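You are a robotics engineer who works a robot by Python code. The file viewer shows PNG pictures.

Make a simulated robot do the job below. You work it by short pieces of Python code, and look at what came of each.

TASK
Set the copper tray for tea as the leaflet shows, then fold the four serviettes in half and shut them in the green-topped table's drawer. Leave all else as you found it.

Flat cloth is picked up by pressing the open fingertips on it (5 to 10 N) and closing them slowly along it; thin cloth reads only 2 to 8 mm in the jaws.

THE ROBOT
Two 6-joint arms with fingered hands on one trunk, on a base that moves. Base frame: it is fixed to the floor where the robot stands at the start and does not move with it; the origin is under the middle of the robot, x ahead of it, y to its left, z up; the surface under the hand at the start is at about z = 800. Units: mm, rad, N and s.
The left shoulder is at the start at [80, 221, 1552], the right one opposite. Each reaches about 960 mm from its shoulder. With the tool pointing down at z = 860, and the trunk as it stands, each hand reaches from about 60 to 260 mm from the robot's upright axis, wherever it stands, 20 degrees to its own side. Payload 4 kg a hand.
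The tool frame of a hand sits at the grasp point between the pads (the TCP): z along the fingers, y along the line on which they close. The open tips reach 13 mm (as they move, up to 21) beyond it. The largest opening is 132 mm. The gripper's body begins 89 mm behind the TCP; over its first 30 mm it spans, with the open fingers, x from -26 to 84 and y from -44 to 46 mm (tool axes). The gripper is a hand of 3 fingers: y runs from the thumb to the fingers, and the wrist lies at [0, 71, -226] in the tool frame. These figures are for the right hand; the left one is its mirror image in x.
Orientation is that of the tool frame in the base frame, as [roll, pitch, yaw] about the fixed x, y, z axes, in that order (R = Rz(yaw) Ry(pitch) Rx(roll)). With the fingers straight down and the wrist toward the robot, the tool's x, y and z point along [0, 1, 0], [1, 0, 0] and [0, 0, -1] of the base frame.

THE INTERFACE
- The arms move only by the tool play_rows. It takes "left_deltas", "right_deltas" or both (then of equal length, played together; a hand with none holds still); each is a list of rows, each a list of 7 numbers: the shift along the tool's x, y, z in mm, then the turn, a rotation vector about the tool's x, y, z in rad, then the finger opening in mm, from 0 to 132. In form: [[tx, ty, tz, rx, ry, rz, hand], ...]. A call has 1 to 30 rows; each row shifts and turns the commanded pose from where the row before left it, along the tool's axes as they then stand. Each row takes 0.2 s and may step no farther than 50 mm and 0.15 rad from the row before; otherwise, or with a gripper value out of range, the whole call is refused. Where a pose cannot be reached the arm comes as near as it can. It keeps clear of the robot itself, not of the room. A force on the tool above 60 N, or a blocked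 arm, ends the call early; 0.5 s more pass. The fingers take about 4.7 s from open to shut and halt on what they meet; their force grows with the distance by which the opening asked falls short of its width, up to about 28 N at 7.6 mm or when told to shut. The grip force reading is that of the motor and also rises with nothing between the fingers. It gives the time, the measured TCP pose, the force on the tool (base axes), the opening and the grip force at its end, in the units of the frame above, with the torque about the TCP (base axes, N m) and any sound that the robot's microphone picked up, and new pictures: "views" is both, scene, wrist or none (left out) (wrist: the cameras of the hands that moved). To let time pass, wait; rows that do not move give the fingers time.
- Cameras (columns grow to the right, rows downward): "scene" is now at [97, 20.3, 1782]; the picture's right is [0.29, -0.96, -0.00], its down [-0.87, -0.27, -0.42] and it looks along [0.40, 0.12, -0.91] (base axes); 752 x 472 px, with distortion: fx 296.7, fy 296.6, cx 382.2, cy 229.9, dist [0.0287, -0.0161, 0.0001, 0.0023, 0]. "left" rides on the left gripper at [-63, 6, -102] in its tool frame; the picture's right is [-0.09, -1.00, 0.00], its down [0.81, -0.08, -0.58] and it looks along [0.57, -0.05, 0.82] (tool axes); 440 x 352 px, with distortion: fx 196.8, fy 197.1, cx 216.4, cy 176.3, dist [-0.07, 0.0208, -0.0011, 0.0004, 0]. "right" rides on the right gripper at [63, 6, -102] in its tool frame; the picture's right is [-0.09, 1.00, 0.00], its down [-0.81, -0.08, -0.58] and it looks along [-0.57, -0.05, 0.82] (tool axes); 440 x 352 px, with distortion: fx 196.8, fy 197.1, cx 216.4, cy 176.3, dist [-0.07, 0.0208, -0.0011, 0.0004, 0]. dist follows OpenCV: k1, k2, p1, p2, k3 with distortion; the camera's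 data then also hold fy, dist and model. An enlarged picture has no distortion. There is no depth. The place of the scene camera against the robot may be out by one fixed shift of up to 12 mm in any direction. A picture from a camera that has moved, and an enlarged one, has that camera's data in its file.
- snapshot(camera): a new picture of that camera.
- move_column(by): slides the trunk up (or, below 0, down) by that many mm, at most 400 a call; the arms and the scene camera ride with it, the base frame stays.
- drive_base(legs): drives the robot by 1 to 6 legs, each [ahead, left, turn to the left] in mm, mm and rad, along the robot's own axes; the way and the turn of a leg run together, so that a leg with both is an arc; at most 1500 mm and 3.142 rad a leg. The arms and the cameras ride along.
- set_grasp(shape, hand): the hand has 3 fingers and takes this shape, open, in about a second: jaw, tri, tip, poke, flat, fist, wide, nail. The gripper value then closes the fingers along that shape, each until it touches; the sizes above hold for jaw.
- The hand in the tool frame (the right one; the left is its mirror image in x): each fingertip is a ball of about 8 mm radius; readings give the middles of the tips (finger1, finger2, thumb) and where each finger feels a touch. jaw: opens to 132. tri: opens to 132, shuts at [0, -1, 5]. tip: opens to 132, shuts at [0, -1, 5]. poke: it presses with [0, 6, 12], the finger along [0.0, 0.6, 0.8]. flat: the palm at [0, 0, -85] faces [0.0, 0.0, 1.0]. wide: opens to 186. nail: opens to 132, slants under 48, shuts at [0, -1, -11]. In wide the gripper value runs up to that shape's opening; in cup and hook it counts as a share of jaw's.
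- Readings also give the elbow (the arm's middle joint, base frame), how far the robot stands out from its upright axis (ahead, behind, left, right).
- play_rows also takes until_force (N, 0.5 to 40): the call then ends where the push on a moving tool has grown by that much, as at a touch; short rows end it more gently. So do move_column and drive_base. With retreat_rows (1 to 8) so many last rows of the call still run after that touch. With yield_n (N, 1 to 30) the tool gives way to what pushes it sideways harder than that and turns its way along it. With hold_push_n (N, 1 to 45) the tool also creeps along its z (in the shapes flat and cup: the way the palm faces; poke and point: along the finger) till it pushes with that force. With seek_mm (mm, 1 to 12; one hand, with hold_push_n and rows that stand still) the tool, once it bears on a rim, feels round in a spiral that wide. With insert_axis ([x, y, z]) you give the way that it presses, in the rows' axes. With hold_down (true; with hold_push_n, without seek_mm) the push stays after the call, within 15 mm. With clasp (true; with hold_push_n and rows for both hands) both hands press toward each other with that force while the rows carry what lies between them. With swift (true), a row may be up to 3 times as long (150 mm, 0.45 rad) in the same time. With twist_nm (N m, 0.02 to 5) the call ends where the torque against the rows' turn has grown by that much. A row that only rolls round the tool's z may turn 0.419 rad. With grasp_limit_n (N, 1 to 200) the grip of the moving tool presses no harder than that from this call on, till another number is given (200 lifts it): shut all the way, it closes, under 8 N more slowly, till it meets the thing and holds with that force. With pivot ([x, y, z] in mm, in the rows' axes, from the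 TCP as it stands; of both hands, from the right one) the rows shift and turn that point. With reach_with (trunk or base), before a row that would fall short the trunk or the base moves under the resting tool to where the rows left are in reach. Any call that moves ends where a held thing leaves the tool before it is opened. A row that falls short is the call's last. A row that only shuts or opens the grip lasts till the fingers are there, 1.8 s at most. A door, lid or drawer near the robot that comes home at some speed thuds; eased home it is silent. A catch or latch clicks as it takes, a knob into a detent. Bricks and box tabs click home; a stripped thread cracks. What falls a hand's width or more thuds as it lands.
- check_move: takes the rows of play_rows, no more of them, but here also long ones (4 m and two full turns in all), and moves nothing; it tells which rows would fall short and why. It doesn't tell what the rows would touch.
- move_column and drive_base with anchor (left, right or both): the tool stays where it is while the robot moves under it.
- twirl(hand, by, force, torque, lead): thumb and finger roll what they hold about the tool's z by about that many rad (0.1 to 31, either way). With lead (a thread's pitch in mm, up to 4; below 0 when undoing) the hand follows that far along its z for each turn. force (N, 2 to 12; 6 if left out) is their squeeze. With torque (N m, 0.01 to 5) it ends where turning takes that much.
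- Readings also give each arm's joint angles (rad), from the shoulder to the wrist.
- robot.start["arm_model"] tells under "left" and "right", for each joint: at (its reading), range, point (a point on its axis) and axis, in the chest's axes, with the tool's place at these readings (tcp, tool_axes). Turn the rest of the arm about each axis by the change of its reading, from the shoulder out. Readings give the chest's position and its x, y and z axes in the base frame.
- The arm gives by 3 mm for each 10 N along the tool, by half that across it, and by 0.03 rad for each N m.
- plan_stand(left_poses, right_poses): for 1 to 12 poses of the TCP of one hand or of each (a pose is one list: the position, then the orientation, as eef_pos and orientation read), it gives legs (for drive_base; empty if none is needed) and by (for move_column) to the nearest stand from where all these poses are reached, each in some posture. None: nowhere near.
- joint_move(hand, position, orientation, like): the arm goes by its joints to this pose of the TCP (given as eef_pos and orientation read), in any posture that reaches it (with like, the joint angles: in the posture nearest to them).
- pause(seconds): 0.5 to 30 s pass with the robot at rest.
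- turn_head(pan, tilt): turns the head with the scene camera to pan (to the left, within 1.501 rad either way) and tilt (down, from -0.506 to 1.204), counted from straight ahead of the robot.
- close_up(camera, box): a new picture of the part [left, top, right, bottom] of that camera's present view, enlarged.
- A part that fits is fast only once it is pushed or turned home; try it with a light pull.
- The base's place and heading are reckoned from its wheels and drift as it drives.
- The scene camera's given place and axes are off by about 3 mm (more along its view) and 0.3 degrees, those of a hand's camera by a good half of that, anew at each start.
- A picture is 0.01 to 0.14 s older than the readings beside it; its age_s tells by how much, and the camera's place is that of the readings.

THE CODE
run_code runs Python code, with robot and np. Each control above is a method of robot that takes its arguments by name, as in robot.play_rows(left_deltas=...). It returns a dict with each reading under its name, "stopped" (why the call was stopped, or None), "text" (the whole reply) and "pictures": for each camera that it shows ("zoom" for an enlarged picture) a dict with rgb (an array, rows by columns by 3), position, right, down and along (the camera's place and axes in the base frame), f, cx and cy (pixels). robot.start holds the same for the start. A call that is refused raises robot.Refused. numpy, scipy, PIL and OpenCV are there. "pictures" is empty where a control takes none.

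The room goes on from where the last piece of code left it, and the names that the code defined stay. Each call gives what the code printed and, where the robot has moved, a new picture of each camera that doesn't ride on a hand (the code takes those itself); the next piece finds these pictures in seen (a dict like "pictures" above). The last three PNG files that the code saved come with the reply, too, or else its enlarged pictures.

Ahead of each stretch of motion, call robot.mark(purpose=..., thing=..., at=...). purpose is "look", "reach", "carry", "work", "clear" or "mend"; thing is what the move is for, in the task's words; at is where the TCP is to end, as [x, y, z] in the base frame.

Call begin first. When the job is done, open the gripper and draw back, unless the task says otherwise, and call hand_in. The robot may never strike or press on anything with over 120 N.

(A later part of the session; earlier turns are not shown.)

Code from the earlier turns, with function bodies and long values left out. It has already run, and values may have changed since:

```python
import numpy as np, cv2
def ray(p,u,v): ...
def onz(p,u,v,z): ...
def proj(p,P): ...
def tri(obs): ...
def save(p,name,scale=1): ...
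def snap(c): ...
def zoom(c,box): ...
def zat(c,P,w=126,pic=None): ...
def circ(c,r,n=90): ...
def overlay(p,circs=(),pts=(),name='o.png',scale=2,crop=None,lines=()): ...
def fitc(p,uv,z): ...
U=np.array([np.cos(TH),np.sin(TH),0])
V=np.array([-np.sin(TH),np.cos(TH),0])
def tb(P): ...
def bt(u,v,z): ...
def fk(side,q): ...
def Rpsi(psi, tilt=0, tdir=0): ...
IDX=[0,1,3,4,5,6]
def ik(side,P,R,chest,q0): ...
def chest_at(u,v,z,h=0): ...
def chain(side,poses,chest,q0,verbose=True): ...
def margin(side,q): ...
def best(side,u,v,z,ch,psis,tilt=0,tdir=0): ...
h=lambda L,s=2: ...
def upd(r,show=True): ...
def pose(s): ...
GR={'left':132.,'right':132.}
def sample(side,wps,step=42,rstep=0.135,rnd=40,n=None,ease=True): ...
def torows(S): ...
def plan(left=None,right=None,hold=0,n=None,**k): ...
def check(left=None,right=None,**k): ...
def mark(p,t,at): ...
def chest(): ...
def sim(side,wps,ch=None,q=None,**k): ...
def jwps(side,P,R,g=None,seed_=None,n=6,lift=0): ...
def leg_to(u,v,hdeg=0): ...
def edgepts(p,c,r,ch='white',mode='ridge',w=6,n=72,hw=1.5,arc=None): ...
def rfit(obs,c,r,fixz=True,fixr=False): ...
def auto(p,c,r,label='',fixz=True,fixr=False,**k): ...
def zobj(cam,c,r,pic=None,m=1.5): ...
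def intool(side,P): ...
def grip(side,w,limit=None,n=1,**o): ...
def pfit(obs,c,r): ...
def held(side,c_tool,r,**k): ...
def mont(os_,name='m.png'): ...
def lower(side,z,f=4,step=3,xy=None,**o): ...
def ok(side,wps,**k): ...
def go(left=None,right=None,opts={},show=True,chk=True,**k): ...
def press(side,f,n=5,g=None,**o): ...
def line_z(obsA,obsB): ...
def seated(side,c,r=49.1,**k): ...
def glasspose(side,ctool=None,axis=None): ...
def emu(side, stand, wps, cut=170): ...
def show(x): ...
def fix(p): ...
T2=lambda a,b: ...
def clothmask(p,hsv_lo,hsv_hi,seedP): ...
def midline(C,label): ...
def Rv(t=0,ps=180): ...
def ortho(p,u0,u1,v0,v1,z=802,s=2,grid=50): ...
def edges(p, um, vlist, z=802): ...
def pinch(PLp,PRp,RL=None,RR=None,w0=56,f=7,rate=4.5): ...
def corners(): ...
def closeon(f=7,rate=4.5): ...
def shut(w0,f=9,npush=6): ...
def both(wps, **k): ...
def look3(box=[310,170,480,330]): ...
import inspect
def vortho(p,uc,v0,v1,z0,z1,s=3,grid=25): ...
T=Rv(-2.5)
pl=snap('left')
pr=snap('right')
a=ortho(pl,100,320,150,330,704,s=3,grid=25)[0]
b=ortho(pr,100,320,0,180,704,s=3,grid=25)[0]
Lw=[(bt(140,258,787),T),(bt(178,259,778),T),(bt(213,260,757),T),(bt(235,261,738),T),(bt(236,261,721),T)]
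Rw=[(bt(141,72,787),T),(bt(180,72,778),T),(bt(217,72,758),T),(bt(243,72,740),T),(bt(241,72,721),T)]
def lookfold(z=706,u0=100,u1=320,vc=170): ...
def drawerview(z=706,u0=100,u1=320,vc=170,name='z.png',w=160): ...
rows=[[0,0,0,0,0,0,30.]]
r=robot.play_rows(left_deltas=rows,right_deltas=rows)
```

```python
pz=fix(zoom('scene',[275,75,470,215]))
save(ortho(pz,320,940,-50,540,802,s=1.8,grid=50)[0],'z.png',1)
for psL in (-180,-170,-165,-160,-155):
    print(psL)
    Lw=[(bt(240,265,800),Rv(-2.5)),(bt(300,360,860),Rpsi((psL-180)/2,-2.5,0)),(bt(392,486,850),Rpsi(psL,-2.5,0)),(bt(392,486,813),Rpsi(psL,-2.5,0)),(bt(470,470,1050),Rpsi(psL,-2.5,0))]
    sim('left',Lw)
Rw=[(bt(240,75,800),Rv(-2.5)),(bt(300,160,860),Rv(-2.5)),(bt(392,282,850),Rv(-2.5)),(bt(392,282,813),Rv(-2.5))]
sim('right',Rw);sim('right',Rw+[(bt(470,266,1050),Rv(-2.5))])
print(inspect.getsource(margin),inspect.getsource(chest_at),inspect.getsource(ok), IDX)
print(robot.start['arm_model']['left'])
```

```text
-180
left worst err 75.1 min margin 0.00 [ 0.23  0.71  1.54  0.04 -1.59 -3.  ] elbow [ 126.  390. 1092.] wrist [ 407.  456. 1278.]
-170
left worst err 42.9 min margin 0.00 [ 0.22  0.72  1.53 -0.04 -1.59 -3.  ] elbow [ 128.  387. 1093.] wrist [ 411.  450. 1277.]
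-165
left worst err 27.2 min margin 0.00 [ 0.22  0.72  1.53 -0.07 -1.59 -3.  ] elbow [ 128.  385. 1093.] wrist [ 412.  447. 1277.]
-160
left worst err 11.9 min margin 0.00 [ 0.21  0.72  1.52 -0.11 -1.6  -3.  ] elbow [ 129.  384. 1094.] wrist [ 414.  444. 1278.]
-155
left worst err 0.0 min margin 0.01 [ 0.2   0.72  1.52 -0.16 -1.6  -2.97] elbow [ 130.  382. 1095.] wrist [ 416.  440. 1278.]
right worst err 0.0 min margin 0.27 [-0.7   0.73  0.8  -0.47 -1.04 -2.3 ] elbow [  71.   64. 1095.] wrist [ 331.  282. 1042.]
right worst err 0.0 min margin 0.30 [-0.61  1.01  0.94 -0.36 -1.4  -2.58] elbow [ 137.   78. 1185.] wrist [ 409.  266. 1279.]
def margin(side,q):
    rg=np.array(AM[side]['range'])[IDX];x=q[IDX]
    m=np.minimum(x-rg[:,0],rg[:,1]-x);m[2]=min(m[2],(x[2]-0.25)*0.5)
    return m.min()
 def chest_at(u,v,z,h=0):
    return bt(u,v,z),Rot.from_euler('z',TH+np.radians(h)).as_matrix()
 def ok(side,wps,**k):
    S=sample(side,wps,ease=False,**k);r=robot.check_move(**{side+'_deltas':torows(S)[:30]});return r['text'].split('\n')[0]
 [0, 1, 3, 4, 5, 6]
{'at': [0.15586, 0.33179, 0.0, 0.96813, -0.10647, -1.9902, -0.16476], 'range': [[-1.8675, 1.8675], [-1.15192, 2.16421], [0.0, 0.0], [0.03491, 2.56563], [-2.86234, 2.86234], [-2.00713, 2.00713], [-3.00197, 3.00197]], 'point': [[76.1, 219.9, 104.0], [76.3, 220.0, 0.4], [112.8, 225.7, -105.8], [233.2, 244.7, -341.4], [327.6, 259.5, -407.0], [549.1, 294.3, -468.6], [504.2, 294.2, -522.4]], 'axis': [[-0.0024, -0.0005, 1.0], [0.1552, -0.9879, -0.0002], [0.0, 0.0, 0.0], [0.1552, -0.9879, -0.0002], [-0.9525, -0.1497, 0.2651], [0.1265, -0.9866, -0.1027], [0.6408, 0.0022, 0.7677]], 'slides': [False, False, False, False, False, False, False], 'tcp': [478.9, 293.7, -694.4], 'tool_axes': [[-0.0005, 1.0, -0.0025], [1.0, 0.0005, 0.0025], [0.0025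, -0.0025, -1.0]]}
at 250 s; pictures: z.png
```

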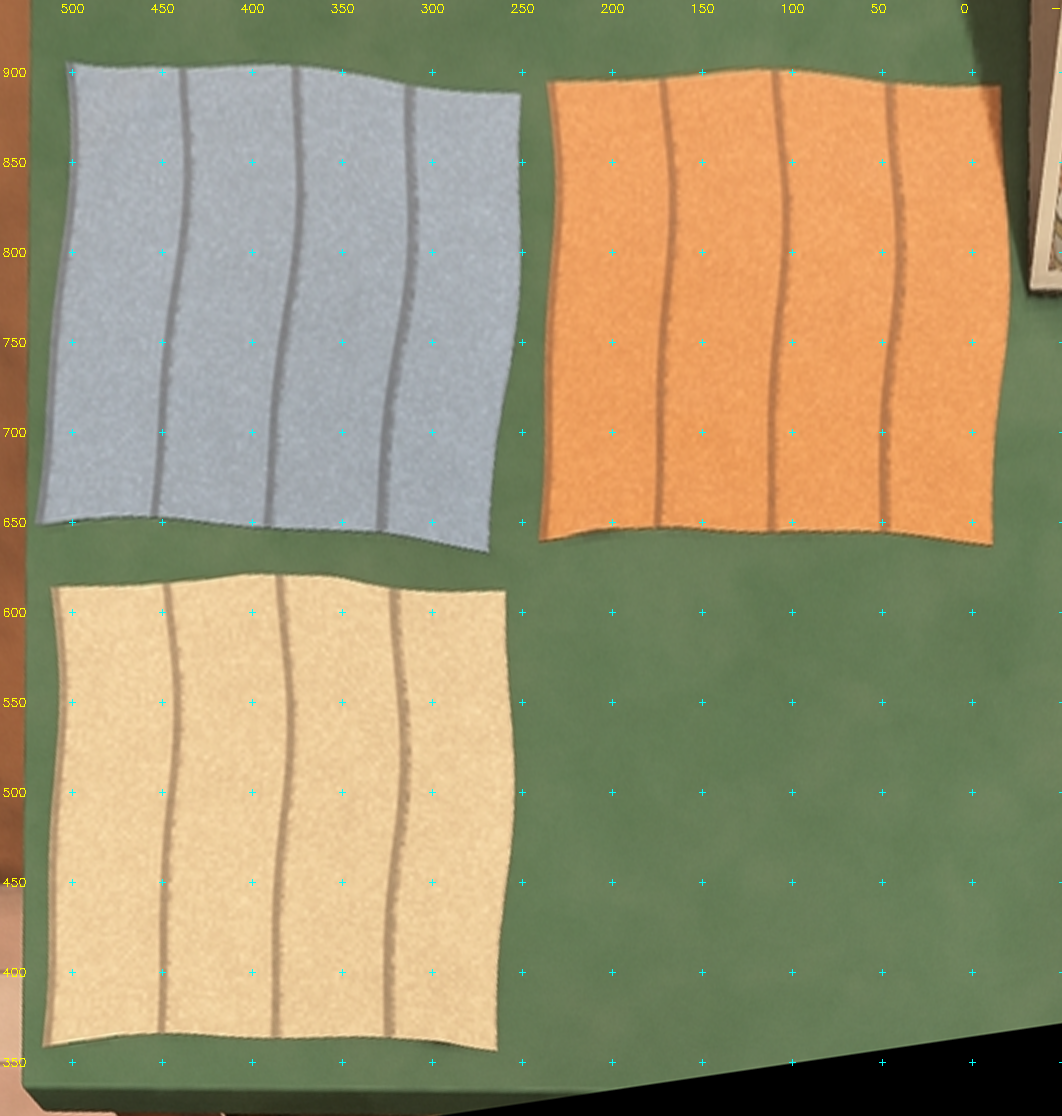

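```python
TL=Rpsi(-155,-2.5,25)
print(TL[:,1]@U,TL[:,1]@V,TL[:,2]@U,TL[:,2]@V,T[:,2]@U)
Lw=[(bt(236,262,790),T,28),(bt(262,310,855),Rpsi(-172,-2.5,8),26),(bt(385,478,862),TL,26),(bt(394,490,842),TL,26)]
Rw=[(bt(241,73,790),T,28),(bt(264,118,855),T,26),(bt(381,276,862),T,26),(bt(390,286,842),T,26)]
sim('left',Lw);sim('right',Rw)
mark('reach','yellow serviette',bt(392,388,842))
r=go(Lw,Rw,step=36,rnd=35)
def cornerview(cl,cr,z=802):
    pl=snap('left');pr=snap('right')
    a=ortho(pl,cl[0]-50,cl[0]+110,cl[1]-110,cl[1]+40,z,s=4,grid=25)[0];b=ortho(pr,cr[0]-50,cr[0]+110,cr[1]-40,cr[1]+110,z,s=4,grid=25)[0]
    save(np.hstack([a,b]),'o.png',1);save(np.hstack([pl['rgb'],pr['rgb']]),'m.png',2)
cornerview((359,516),(356,264));drawerview()
```

```text
-0.9054451828447543 -0.42221602280006204 -0.03953259043497207 -0.018434349666532526 -0.043619387365335986
left worst err 0.0 min margin 0.02 [ 0.28  0.34  1.52 -0.1  -1.21 -2.98] elbow [  13.  371. 1009.] wrist [ 339.  464. 1070.]
right worst err 0.0 min margin 0.32 [-0.71  0.72  0.9  -0.45 -1.13 -2.34] elbow [  68.   63. 1093.] wrist [ 329.  286. 1071.]
t 253.0 stopped: None
  left [393.8 489.9 842.2] psi -154.9 tilt 2.5 w 26.9 gf 0.0 F [-0.5, 0.9, -0.3]
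  right [390.8 286.5 841.1] psi -180.0 tilt 2.9 w 26.5 gf 0.1 F [0.1, -0.6, 0.2]
at 253 s; pictures: scene, o.png, m.png, z.png
```

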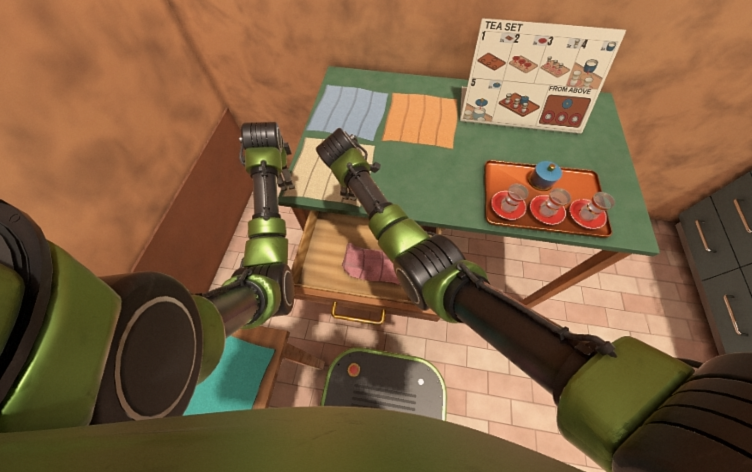

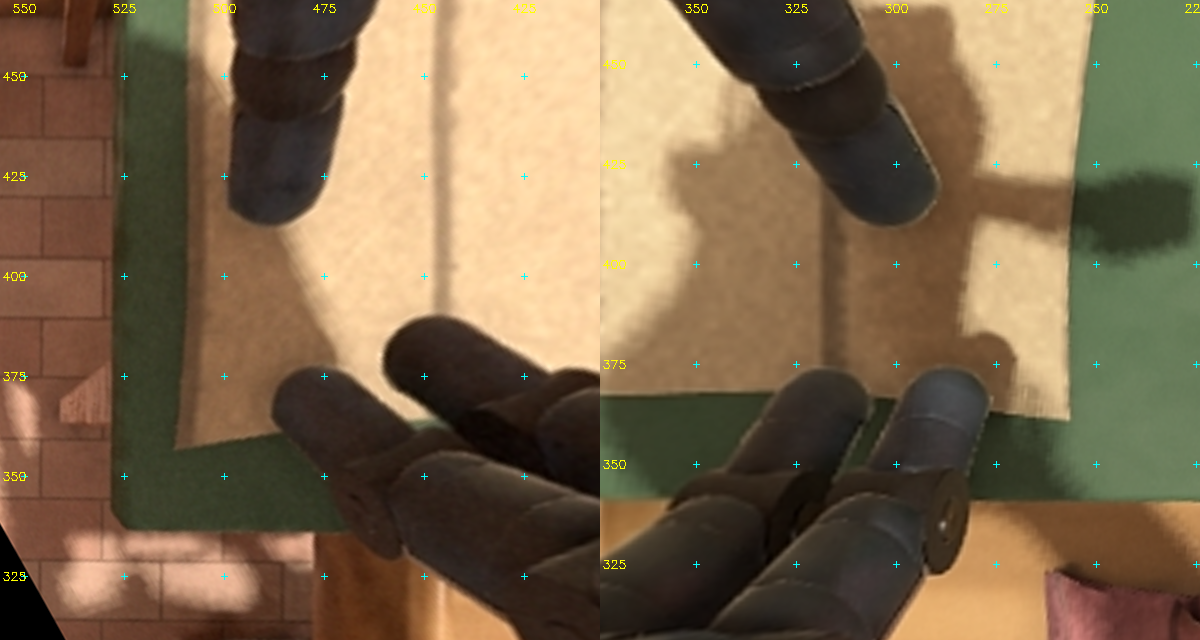

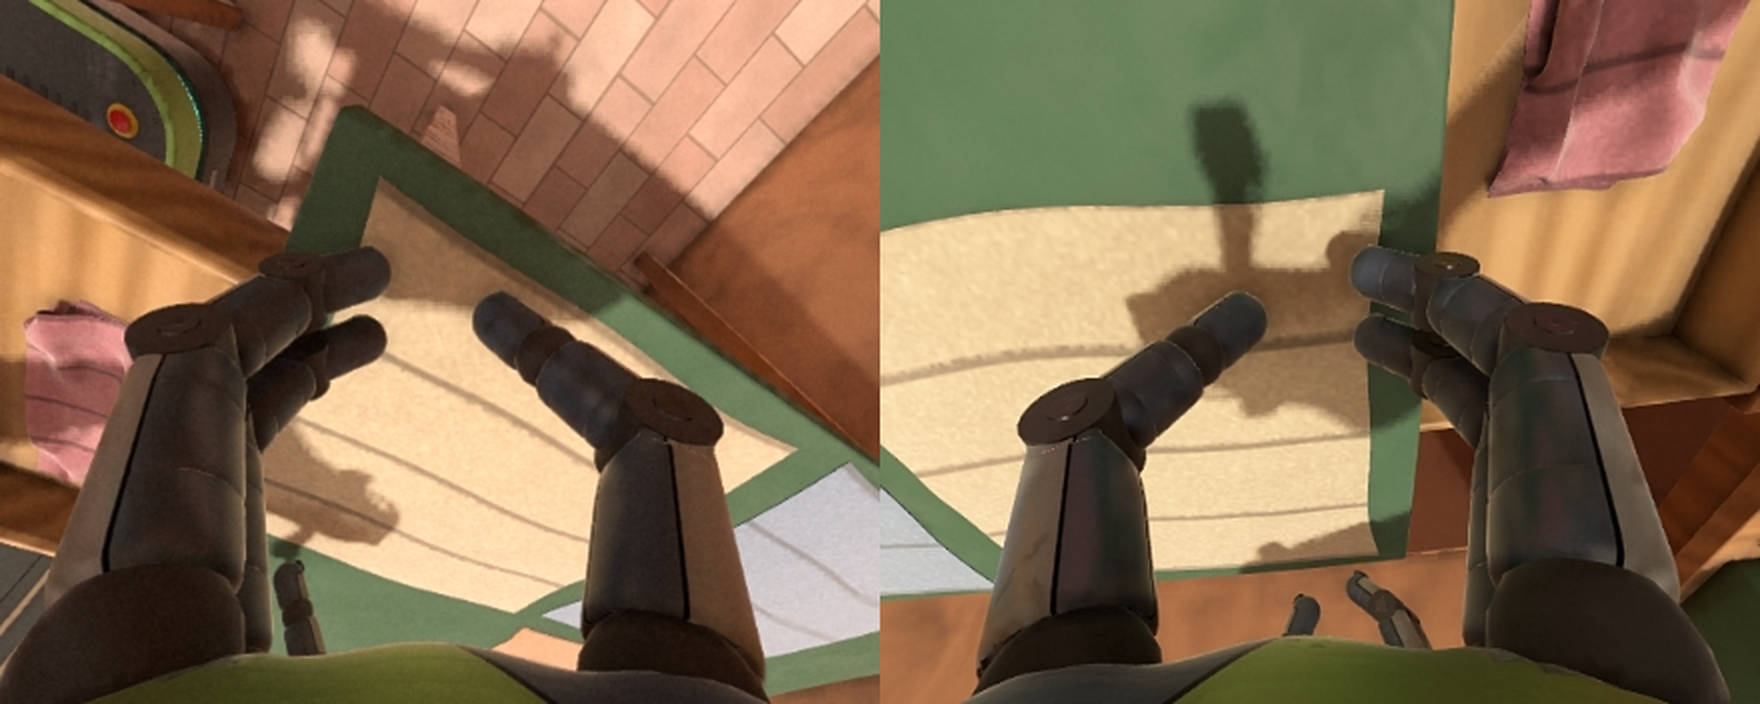

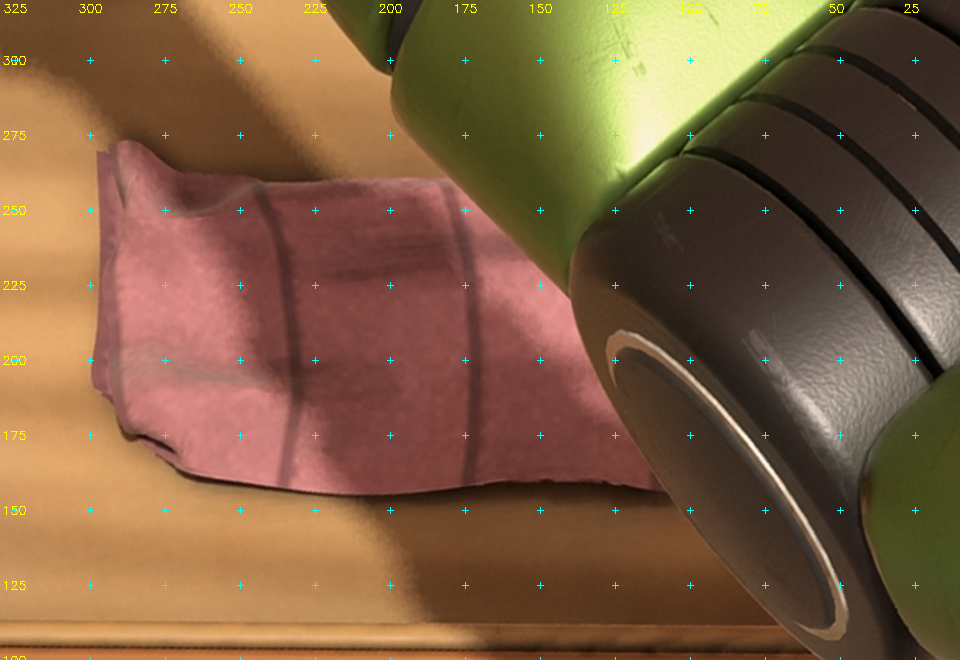

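```python
mark('reach','yellow serviette',bt(393,384,813))
r=go([(bt(392,486,826),TL),(bt(392,486,818),TL)],[(bt(395,281,826),T),(bt(395,281,818),T)],step=12,rnd=5)
r=shut(26,8.5,6)
save(np.hstack([zoom('left',[130,60,330,220])['rgb'],zoom('right',[110,60,310,220])['rgb']]),'m.png',2)
```

```text
t 254.9 stopped: None
  left [392.4 486.5 818.3] psi -154.9 tilt 2.4 w 26.9 gf 0.1 F [-0.7, -0.2, 0.2]
  right [395.6 281.1 818.4] psi -179.9 tilt 2.4 w 26.5 gf 0.0 F [0.2, -0.5, 0.4]
t 260.4 stopped: stopped in row 8 (right hand): the held thing left the tool; the commanded pose is now the measured one
  left [391.8 485.2 812.4] psi -155.0 tilt 2.4 w 0.0 gf 28.0 F [-2.9, -0.6, 3.6]
  right [394.7 281.4 812.8] psi -179.9 tilt 2.4 w 0.0 gf 28.0 F [-1.8, -1.8, 3.9]
[[-12.5, -4.9, 3.4], [11.6, -4.6, 3.3], [-0.3, -0.1, 1.1]] [[11.8, -4.2, 3.1], [-11.5, -2.7, 2.7], [0.6, -0.1, 1.1]]
at 261 s; pictures: scene, m.png
```

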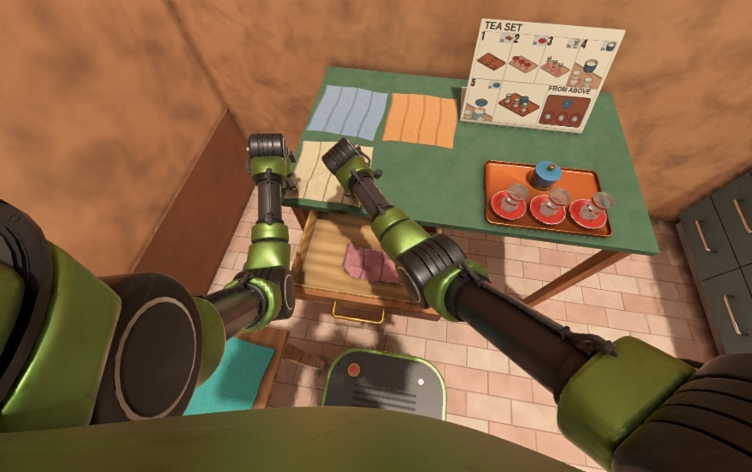

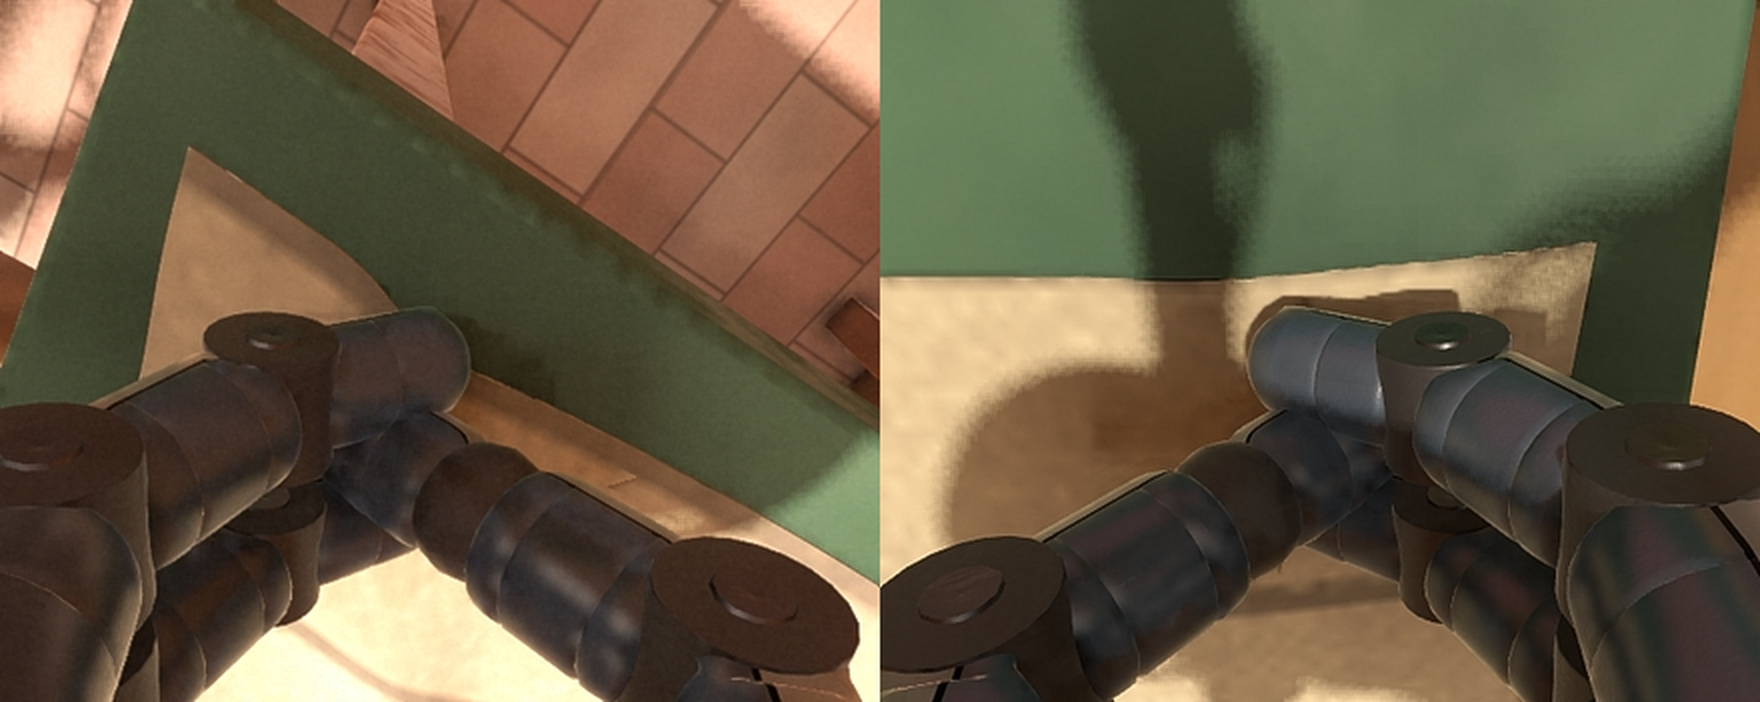

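```python
print(r['text'])
pl=snap('left');pr=snap('right')
a=ortho(pl,320,470,410,550,802,s=4,grid=25)[0];b=ortho(pr,320,470,220,360,802,s=4,grid=25)[0]
save(np.hstack([a,b]),'o.png',1)
save(np.hstack([zoom('left',[150,140,290,310])['rgb'],zoom('right',[150,140,290,310])['rgb']]),'m.png',2)
save(zoom('scene',[275,135,385,215]),'z.png',1.5)
```

```text
t: 260.4
left_eef_pos: [469.4, 410.6, 812.4]
left_orientation: [3.1, -0.004, -1.307]
left_force: [-2.9, -0.6, 3.6]
left_mean force: [0.37, 0.68, 7.4]
left_wrist_torque: [-0.02, -0.07, -0.02]
left_width: 0.0
left_grip_force: 28.0
left_shape: jaw
left_fingertips: [[-12.5, -4.9, 3.4], [11.6, -4.6, 3.3], [-0.3, -0.1, 1.1]]
left_joint angles: [0.274, 0.305, 0.0, 1.487, -0.108, -1.143, -2.964]
left_elbow: [68.0, 361.0, 1004.0]
right_eef_pos: [437.2, 209.4, 812.8]
right_orientation: [3.1, 0.005, -1.742]
right_force: [-1.8, -1.8, 3.9]
right_mean force: [1.04, -1.18, 7.48]
right_wrist_torque: [0.08, 0.08, 0.01]
right_width: 0.0
right_grip_force: 28.0
right_shape: jaw
right_fingertips: [[11.8, -4.2, 3.1], [-11.5, -2.7, 2.7], [0.6, -0.1, 1.1]]
right_joint angles: [-0.698, 0.71, 0.0, 0.831, -0.463, -1.051, -2.314]
right_elbow: [79.0, 48.0, 1091.0]
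left joints allow a turn about the tool's z of: [0.0, -1.92]
right joints allow a turn about the tool's z of: [0.524, -0.524]
trunk travel left (down, up): [-603.0, 237.0]
robot x, y, heading: [-195.9, 146.9, -0.176]
stands out: [670.0, 290.0, 460.0, 320.0]
chest position: [-195.1, 143.9, 1350.1]
chest axes: [[0.9846, -0.1746, -0.0019], [0.1746, 0.9846, -0.0009], [0.0021, 0.0005, 1.0]]
head pan, tilt: [0.15, 1.079]
stopped in row 8 (right hand): the held thing left the tool; the commanded pose is now the measured one
at 264 s; pictures: o.png, m.png, z.png
```

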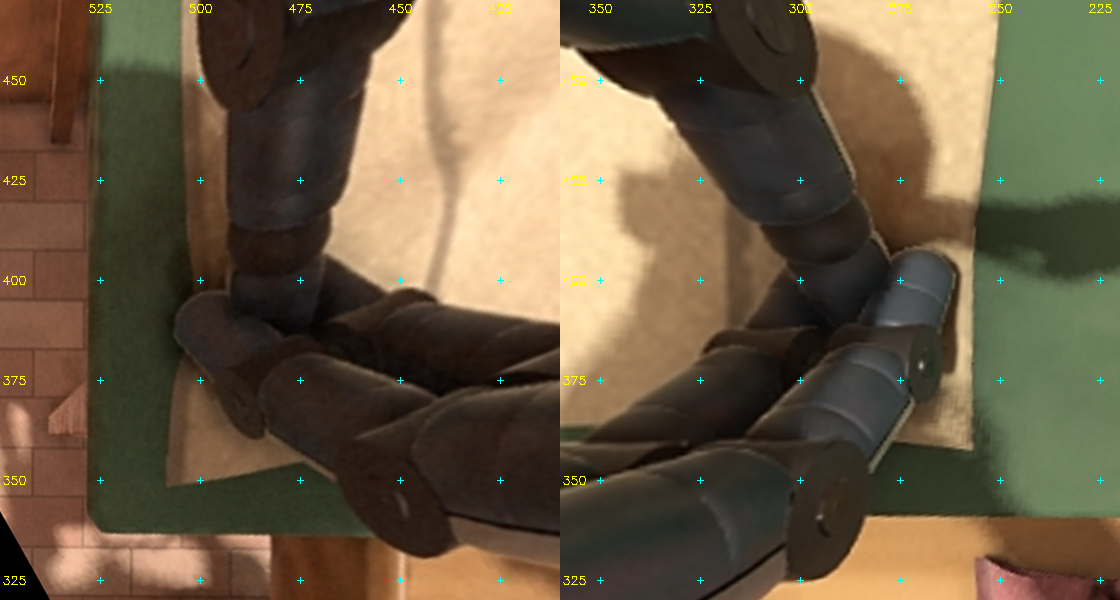

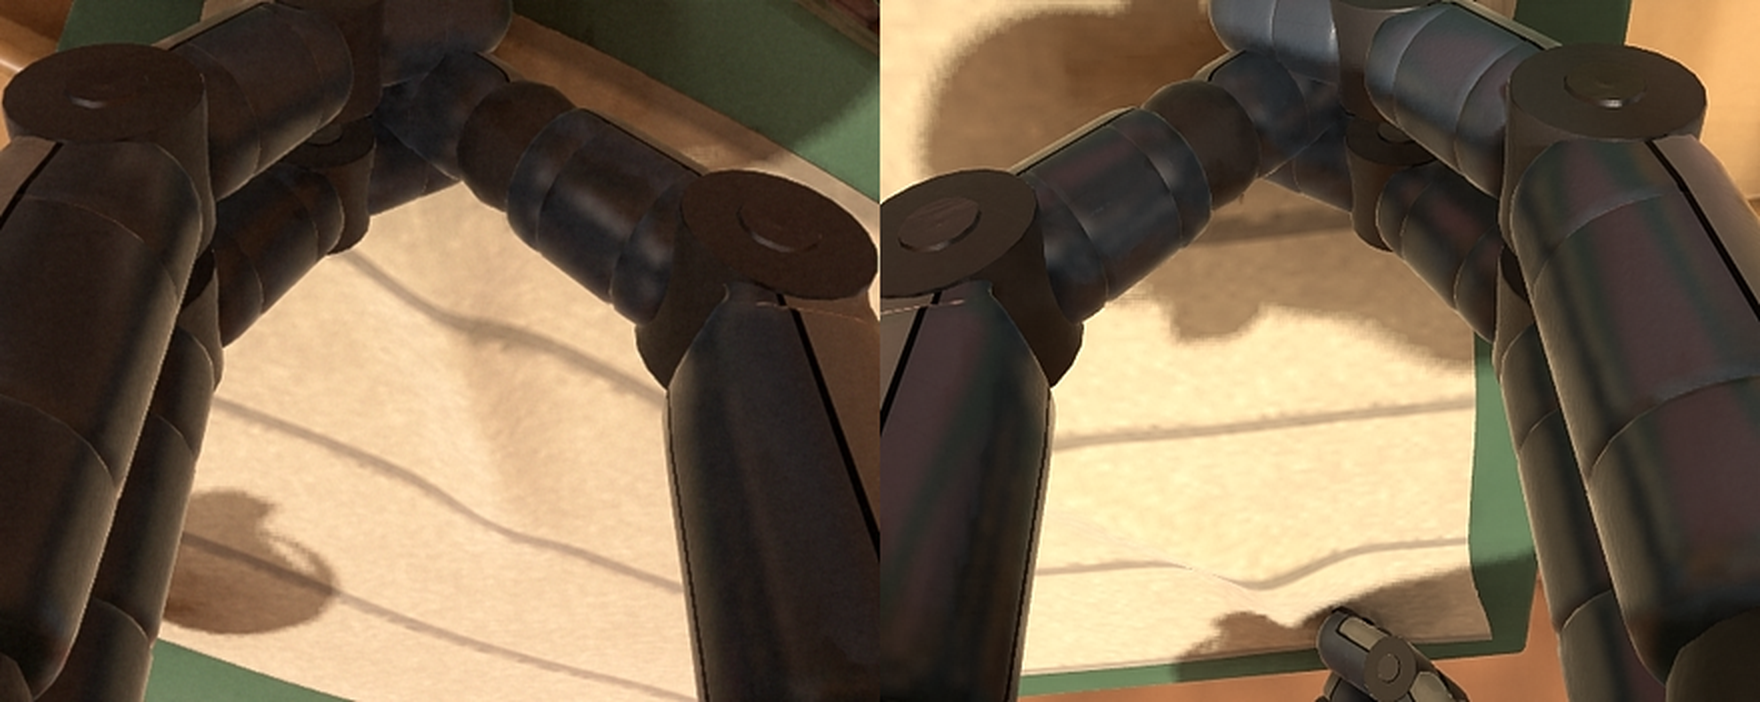

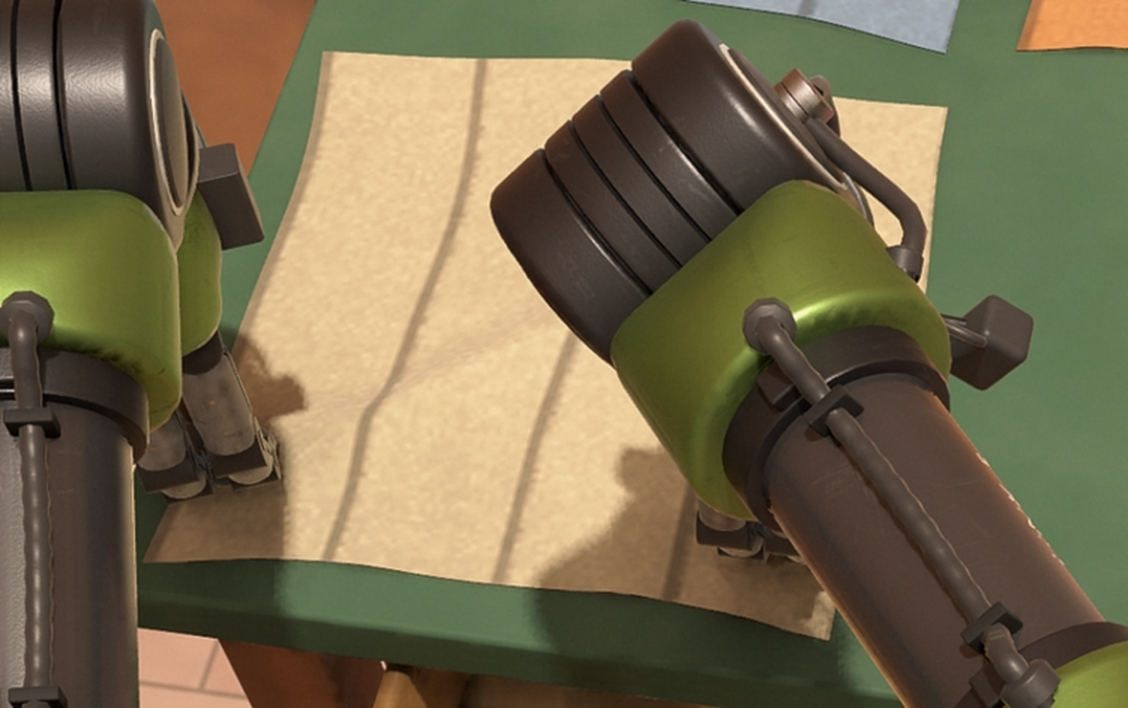

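```python
mark('mend','yellow serviette',bt(399,379,813))
r=go([(bt(393,483,823),TL,0),(bt(396,477,825),TL,46)],[(bt(396,281,823),T,0),(bt(402,281,825),T,46)],step=8,rnd=3)
r=go([(bt(396,477,817),TL,46)],[(bt(402,281,817),T,46)],step=8)
rows=[[0,0,0,0,0,0,46.]]*6
r=robot.play_rows(left_deltas=rows,right_deltas=rows,hold_push_n=9);upd(r)
for s in ('left','right'):
    P,R=pose(s);print(s,r[s+'_fingertips'],r[s+'_mean force'],R.T@np.array(r[s+'_wrist_torque']))
print([l for l in r['text'].split('\n') if 'touch' in l or 'feel' in l])
cornerview((359,516),(356,264))
```

```text
t 265.5 stopped: None
  left [396.1 477.  823.7] psi -154.9 tilt 2.4 w 44.2 gf 0.2 F [-1.1, 0.7, -0.4]
  right [402.1 280.5 824.3] psi -179.9 tilt 2.4 w 45.6 gf 0.0 F [0.0, -0.8, 0.0]
t 266.5 stopped: None
  left [396.2 476.5 817.3] psi -154.9 tilt 2.3 w 45.6 gf 0.1 F [-0.7, 0.4, 0.3]
  right [401.5 281.1 816.7] psi -180.0 tilt 2.3 w 46.2 gf 0.1 F [0.3, -0.8, 0.0]
t 268.0 stopped: None
  left [396.3 477.1 815. ] psi -154.9 tilt 1.4 w 45.6 gf 0.1 F [-1.3, 0.7, 10.0]
  right [402.8 281.1 814.9] psi 180.0 tilt 1.5 w 46.2 gf 0.1 F [0.3, -2.2, 9.7]
  | right_touch: [-, -, [-0.6, -33.4, 14.8]]
left [[-11.6, 30.7, 5.5], [12.4, 31.0, 5.7], [0.1, -31.2, 3.5]] [-0.74, 0.64, 7.23] [ 0.5  0.  -0. ]
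right [[12.3, 31.3, 4.9], [-11.8, 31.3, 5.3], [-0.6, -31.4, 3.8]] [0.47, -1.51, 6.9] [ 0.2 -0.1  0. ]
['right_touch: [-, -, [-0.6, -33.4, 14.8]]']
at 268 s; pictures: scene, o.png, m.png
```

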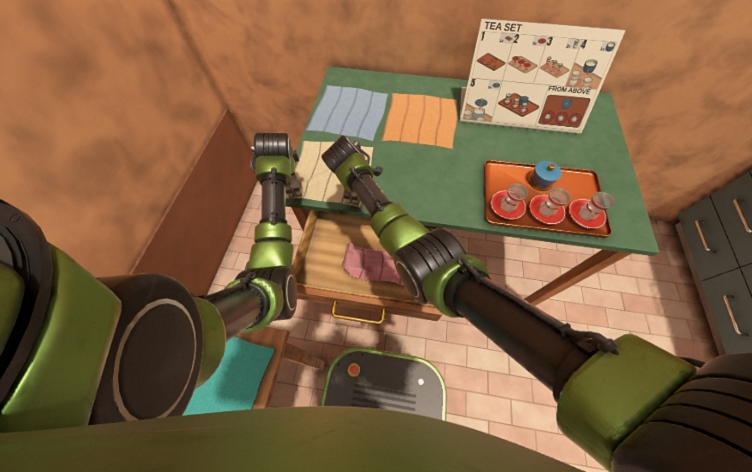

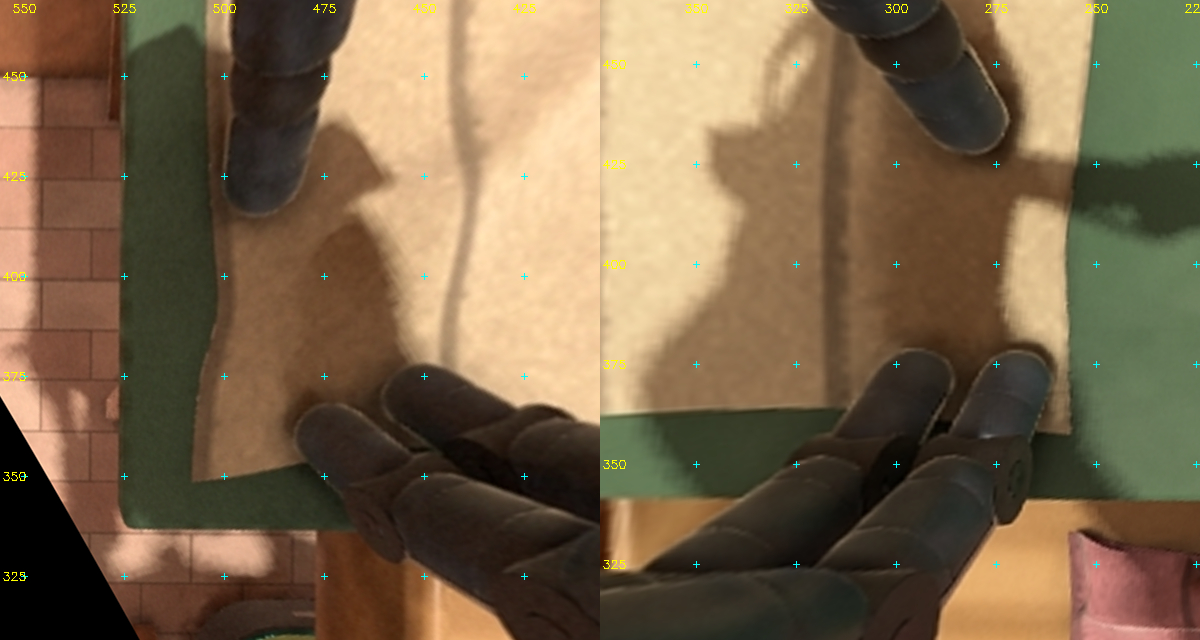

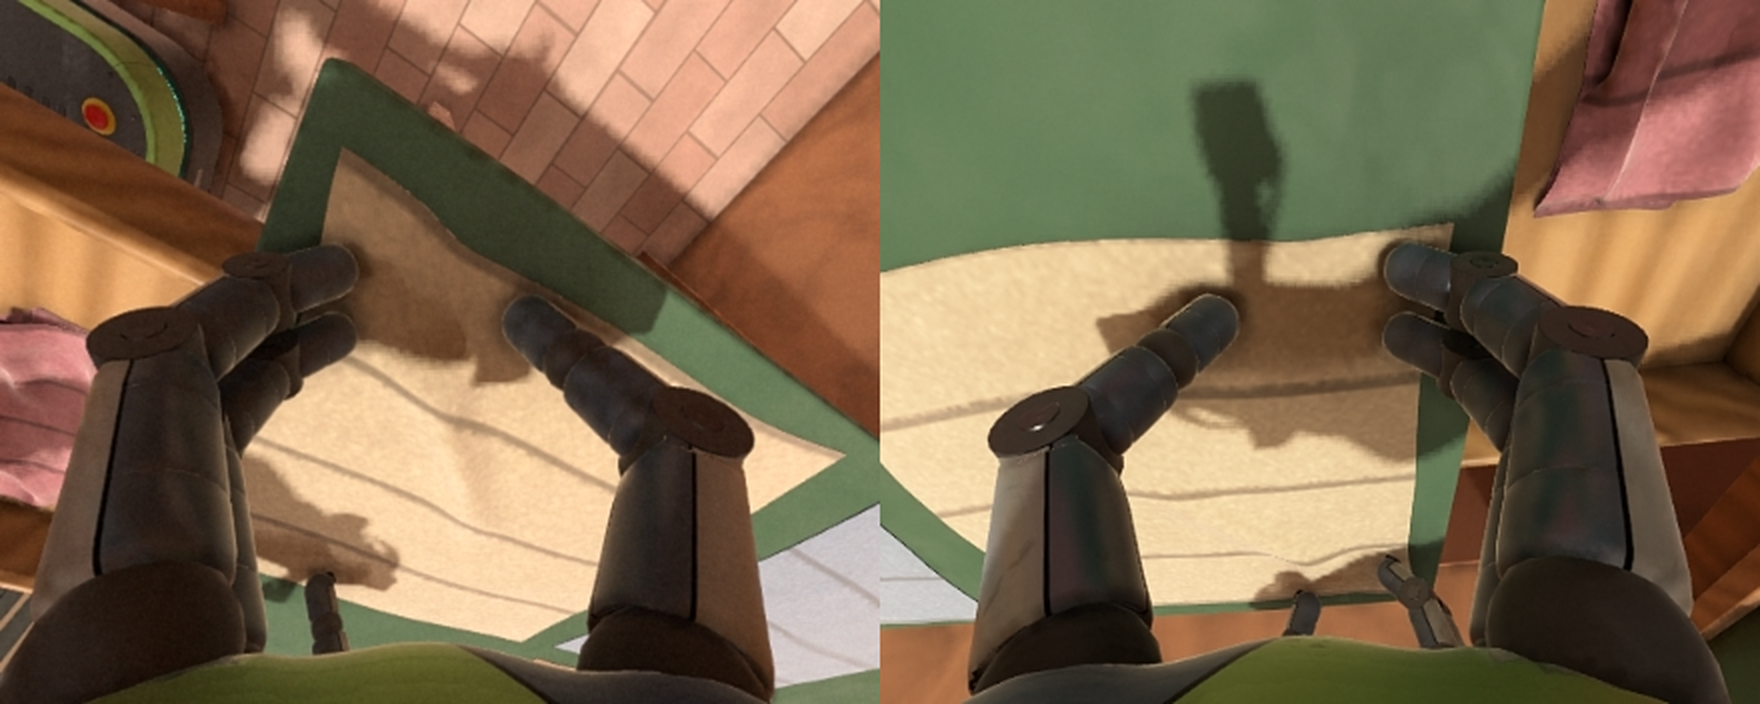

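```python
print(r['text'])
for s in ('left','right'):
    P,R=pose(s);print(s,[round(float(x),3) for x in R.T@np.array(r[s+'_wrist_torque'])],[round(float(x),2) for x in R.T@np.array(r[s+'_force'])])
```

```text
t: 268.0
left_eef_pos: [472.4, 401.9, 815.0]
left_orientation: [3.117, 0.005, -1.306]
left_force: [-1.3, 0.7, 10.0]
left_mean force: [-0.74, 0.64, 7.23]
left_wrist_torque: [0.1, -0.48, 0.02]
left_width: 45.6
left_grip_force: 0.1
left_shape: jaw
left_fingertips: [[-11.6, 30.7, 5.5], [12.4, 31.0, 5.7], [0.1, -31.2, 3.5]]
left_joint angles: [0.251, 0.305, 0.0, 1.489, -0.134, -1.133, -2.937]
left_elbow: [68.0, 358.0, 1004.0]
right_eef_pos: [445.1, 207.7, 814.9]
right_orientation: [3.116, -0.002, -1.744]
right_force: [0.3, -2.2, 9.7]
right_mean force: [0.47, -1.51, 6.9]
right_wrist_torque: [0.02, -0.25, -0.03]
right_width: 46.2
right_grip_force: 0.1
right_shape: jaw
right_fingertips: [[12.3, 31.3, 4.9], [-11.8, 31.3, 5.3], [-0.6, -31.4, 3.8]]
right_touch: [-, -, [-0.6, -33.4, 14.8]]
right_joint angles: [-0.695, 0.737, 0.0, 0.785, -0.483, -1.026, -2.302]
right_elbow: [85.0, 51.0, 1098.0]
left joints allow a turn about the tool's z of: [0.0, -1.92]
right joints allow a turn about the tool's z of: [0.349, -0.524]
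trunk travel left (down, up): [-603.0, 237.0]
robot x, y, heading: [-195.9, 146.8, -0.176]
stands out: [690.0, 290.0, 460.0, 320.0]
chest position: [-196.5, 143.5, 1350.3]
chest axes: [[0.9846, -0.1746, -0.0009], [0.1746, 0.9846, -0.0004], [0.0009, 0.0002, 1.0]]
head pan, tilt: [0.15, 1.08]
left [0.489, 0.03, -0.022] [-1.07, 1.32, -9.97]
right [0.243, -0.064, 0.029] [2.13, -0.43, -9.71]
at 268 s; pictures: none, as the robot has not moved
```

```python
def prs(w,f,rl=0,rr=0,n=3):
    z=[0,0,0,0,0,0,float(w)]
    r=robot.play_rows(left_deltas=[[0,0,0,rl,0,0,float(w)]]+[z]*(n-1),right_deltas=[[0,0,0,rr,0,0,float(w)]]+[z]*(n-1),hold_push_n=f);upd(r)
    for s in ('left','right'):
        P,R=pose(s);print(s,r[s+'_fingertips'],r[s+'_mean force'],[round(float(x),3) for x in R.T@np.array(r[s+'_wrist_torque'])])
    return r
r=prs(46,9,0.014,0.009)
```

```text
t 269.3 stopped: None
  left [395.6 476.7 815.1] psi -154.9 tilt 1.2 w 45.9 gf 0.0 F [-1.7, 0.6, 8.9]
  right [402.4 281.2 814.9] psi 180.0 tilt 1.3 w 46.2 gf 0.0 F [-1.1, -1.7, 8.9]
  | right_touch: [-, -, [-1.0, -34.1, 14.4]]
left [[-11.6, 30.7, 5.5], [12.4, 31.0, 5.7], [0.1, -31.7, 3.6]] [-1.5, 0.71, 9.03] [0.418, 0.062, -0.012]
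right [[12.3, 31.3, 4.9], [-11.8, 31.3, 5.3], [-0.5, -31.5, 3.7]] [-0.61, -2.06, 9.93] [0.166, -0.04, 0.029]
at 269 s; pictures: scene
```

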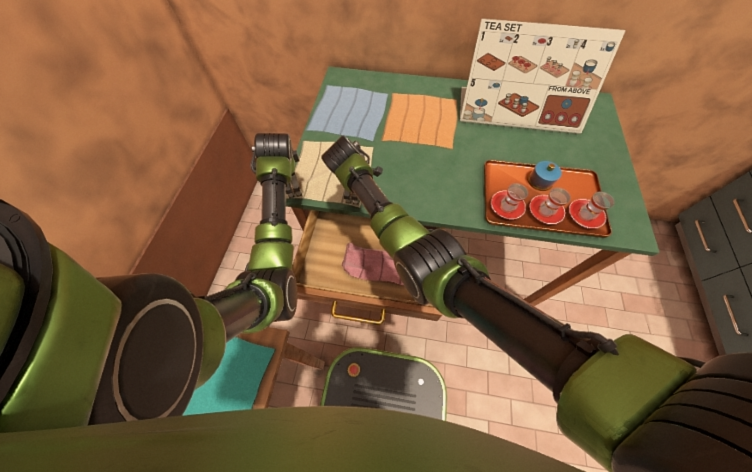

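```python
r=prs(46,9,0.02,0.014)
```

```text
t 270.0 stopped: None
  left [395.9 477.  814.8] psi -154.9 tilt 0.3 w 45.6 gf 0.0 F [-3.0, -0.4, 8.4]
  right [401.8 281.2 814.5] psi 180.0 tilt 0.9 w 47.3 gf 0.1 F [-1.9, -1.1, 7.9]
  | right_touch: [-, -, [-1.1, -34.9, 13.8]]
left [[-11.6, 30.7, 5.5], [12.4, 31.0, 5.7], [0.1, -31.7, 3.6]] [-2.66, -0.36, 8.48] [0.279, 0.117, 0.02]
right [[12.3, 31.3, 4.9], [-11.8, 31.3, 5.3], [-0.5, -31.5, 3.7]] [-1.52, -1.33, 7.81] [0.152, 0.054, 0.031]
at 270 s; pictures: scene
```

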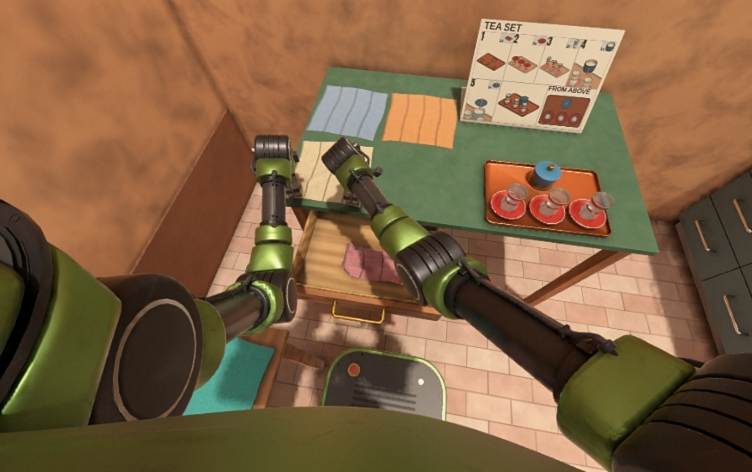

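```python
r=prs(46,9,0.017,0.017)
for s in ('left','right'):
    P,R=pose(s);print(s,'y up (deg)',np.degrees(np.arcsin(R[2,1])),'x up',np.degrees(np.arcsin(R[2,0])))
save(np.hstack([zoom('left',[135,110,295,200])['rgb'],zoom('right',[135,110,295,200])['rgb']]),'m.png',2)
```

```text
t 271.3 stopped: None
  left [395.7 476.8 814.8] psi -155.0 tilt 0.4 w 46.9 gf 0.0 F [-2.0, 2.0, 8.8]
  right [401.6 281.2 814.8] psi 180.0 tilt 0.1 w 45.2 gf 0.1 F [-2.7, -2.8, 11.6]
  | right_touch: [-, -, [1.4, -35.3, 15.8]]
left [[-11.6, 30.7, 5.5], [12.4, 31.0, 5.7], [-0.6, -33.9, 3.8]] [-3.44, 1.07, 9.16] [-0.224, 0.064, 0.081]
right [[12.3, 31.3, 4.9], [-11.8, 31.3, 5.3], [0.3, -31.6, 4.1]] [-1.91, -2.29, 10.87] [-0.109, -0.103, -0.01]
left y up (deg) -0.32043288346695026 x up -0.22918311805232924
right y up (deg) 0.091252146416754 x up -0.11459155902616465
at 271 s; pictures: scene, m.png
```

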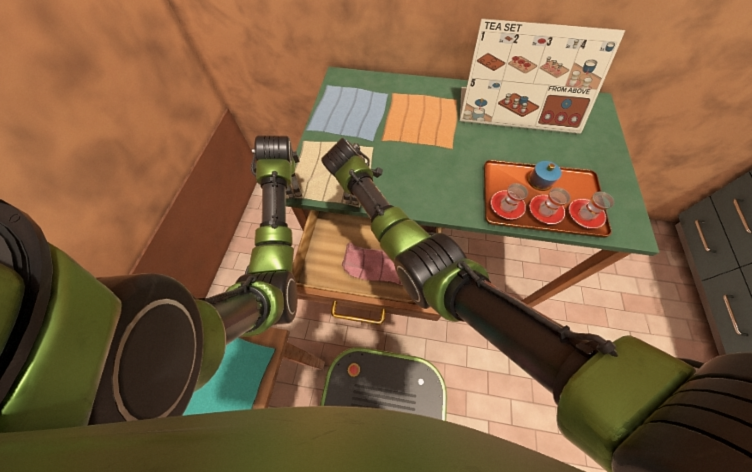

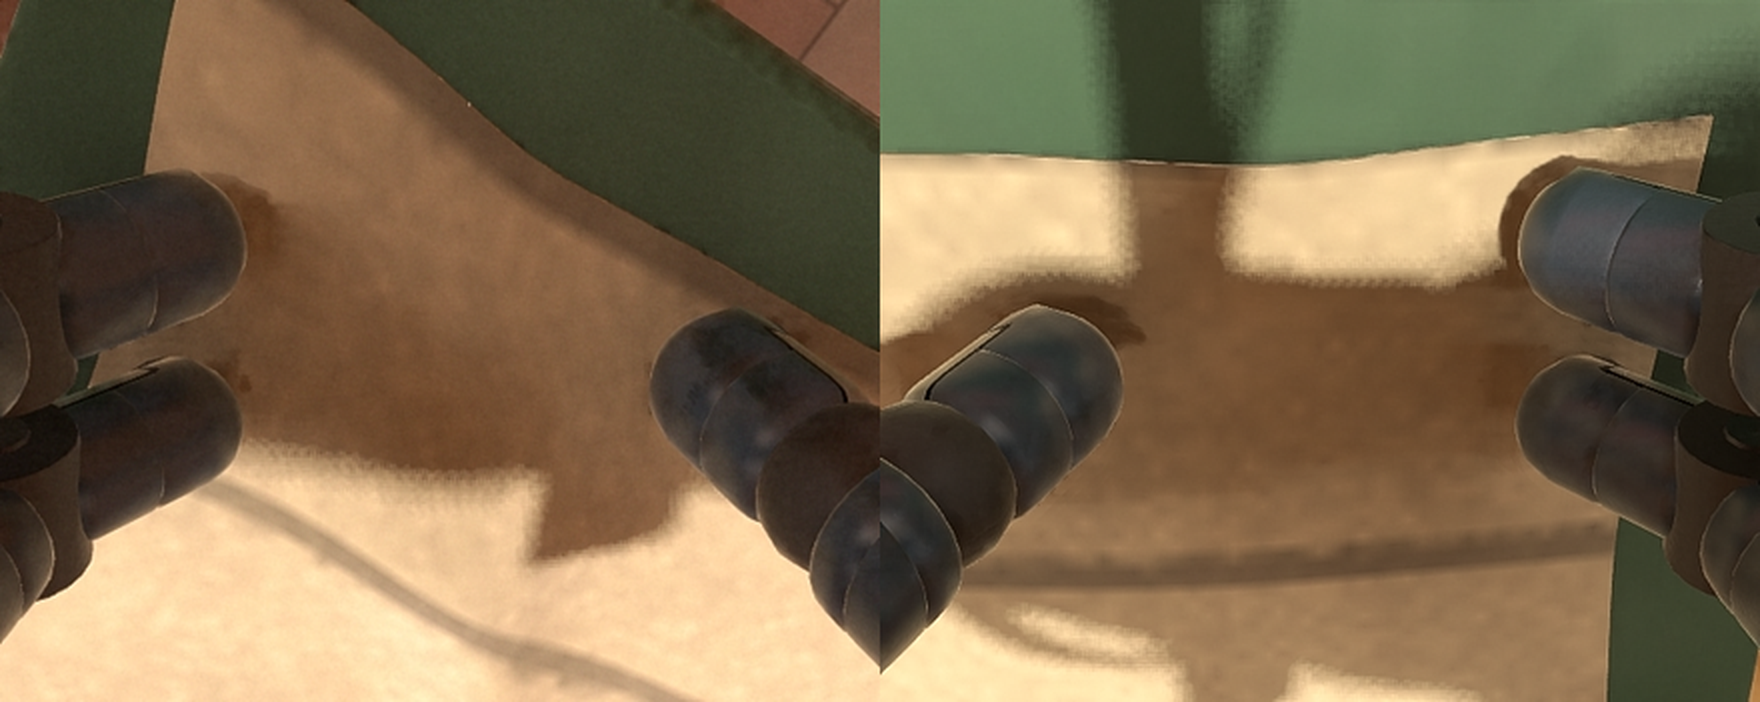

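```python
z=[0,0,0,0,0,0,46.];c=[0,0,0,0,0,0,0.]
r=robot.play_rows(left_deltas=[[0,0,0,-0.009,0,0,46.],z,c,c],right_deltas=[[0,0,0,-0.005,0,0,46.],z,c,c],hold_push_n=9,grasp_limit_n=200);GR['left']=GR['right']=0;upd(r)
print(r['left_fingertips'],r['right_fingertips'])
save(np.hstack([zoom('left',[130,60,330,220])['rgb'],zoom('right',[110,60,310,220])['rgb']]),'m.png',2)
save(zoom('scene',[275,135,385,215]),'z.png',1.5)
```

```text
t 275.2 stopped: None
  left [394.8 476.3 812.6] psi -155.1 tilt 0.3 w 9.5 gf 27.8 F [-4.0, -0.5, 9.0]
  right [400.4 282.2 812.8] psi -180.0 tilt 0.6 w 8.5 gf 28.9 F [-4.7, 0.1, 9.7]
[[-12.2, 20.3, 4.0], [12.3, 19.6, 2.7], [-0.2, 10.2, -2.7]] [[11.9, 18.7, 2.8], [-11.9, 16.1, 2.8], [0.4, 7.6, -2.0]]
at 275 s; pictures: scene, m.png, z.png
```

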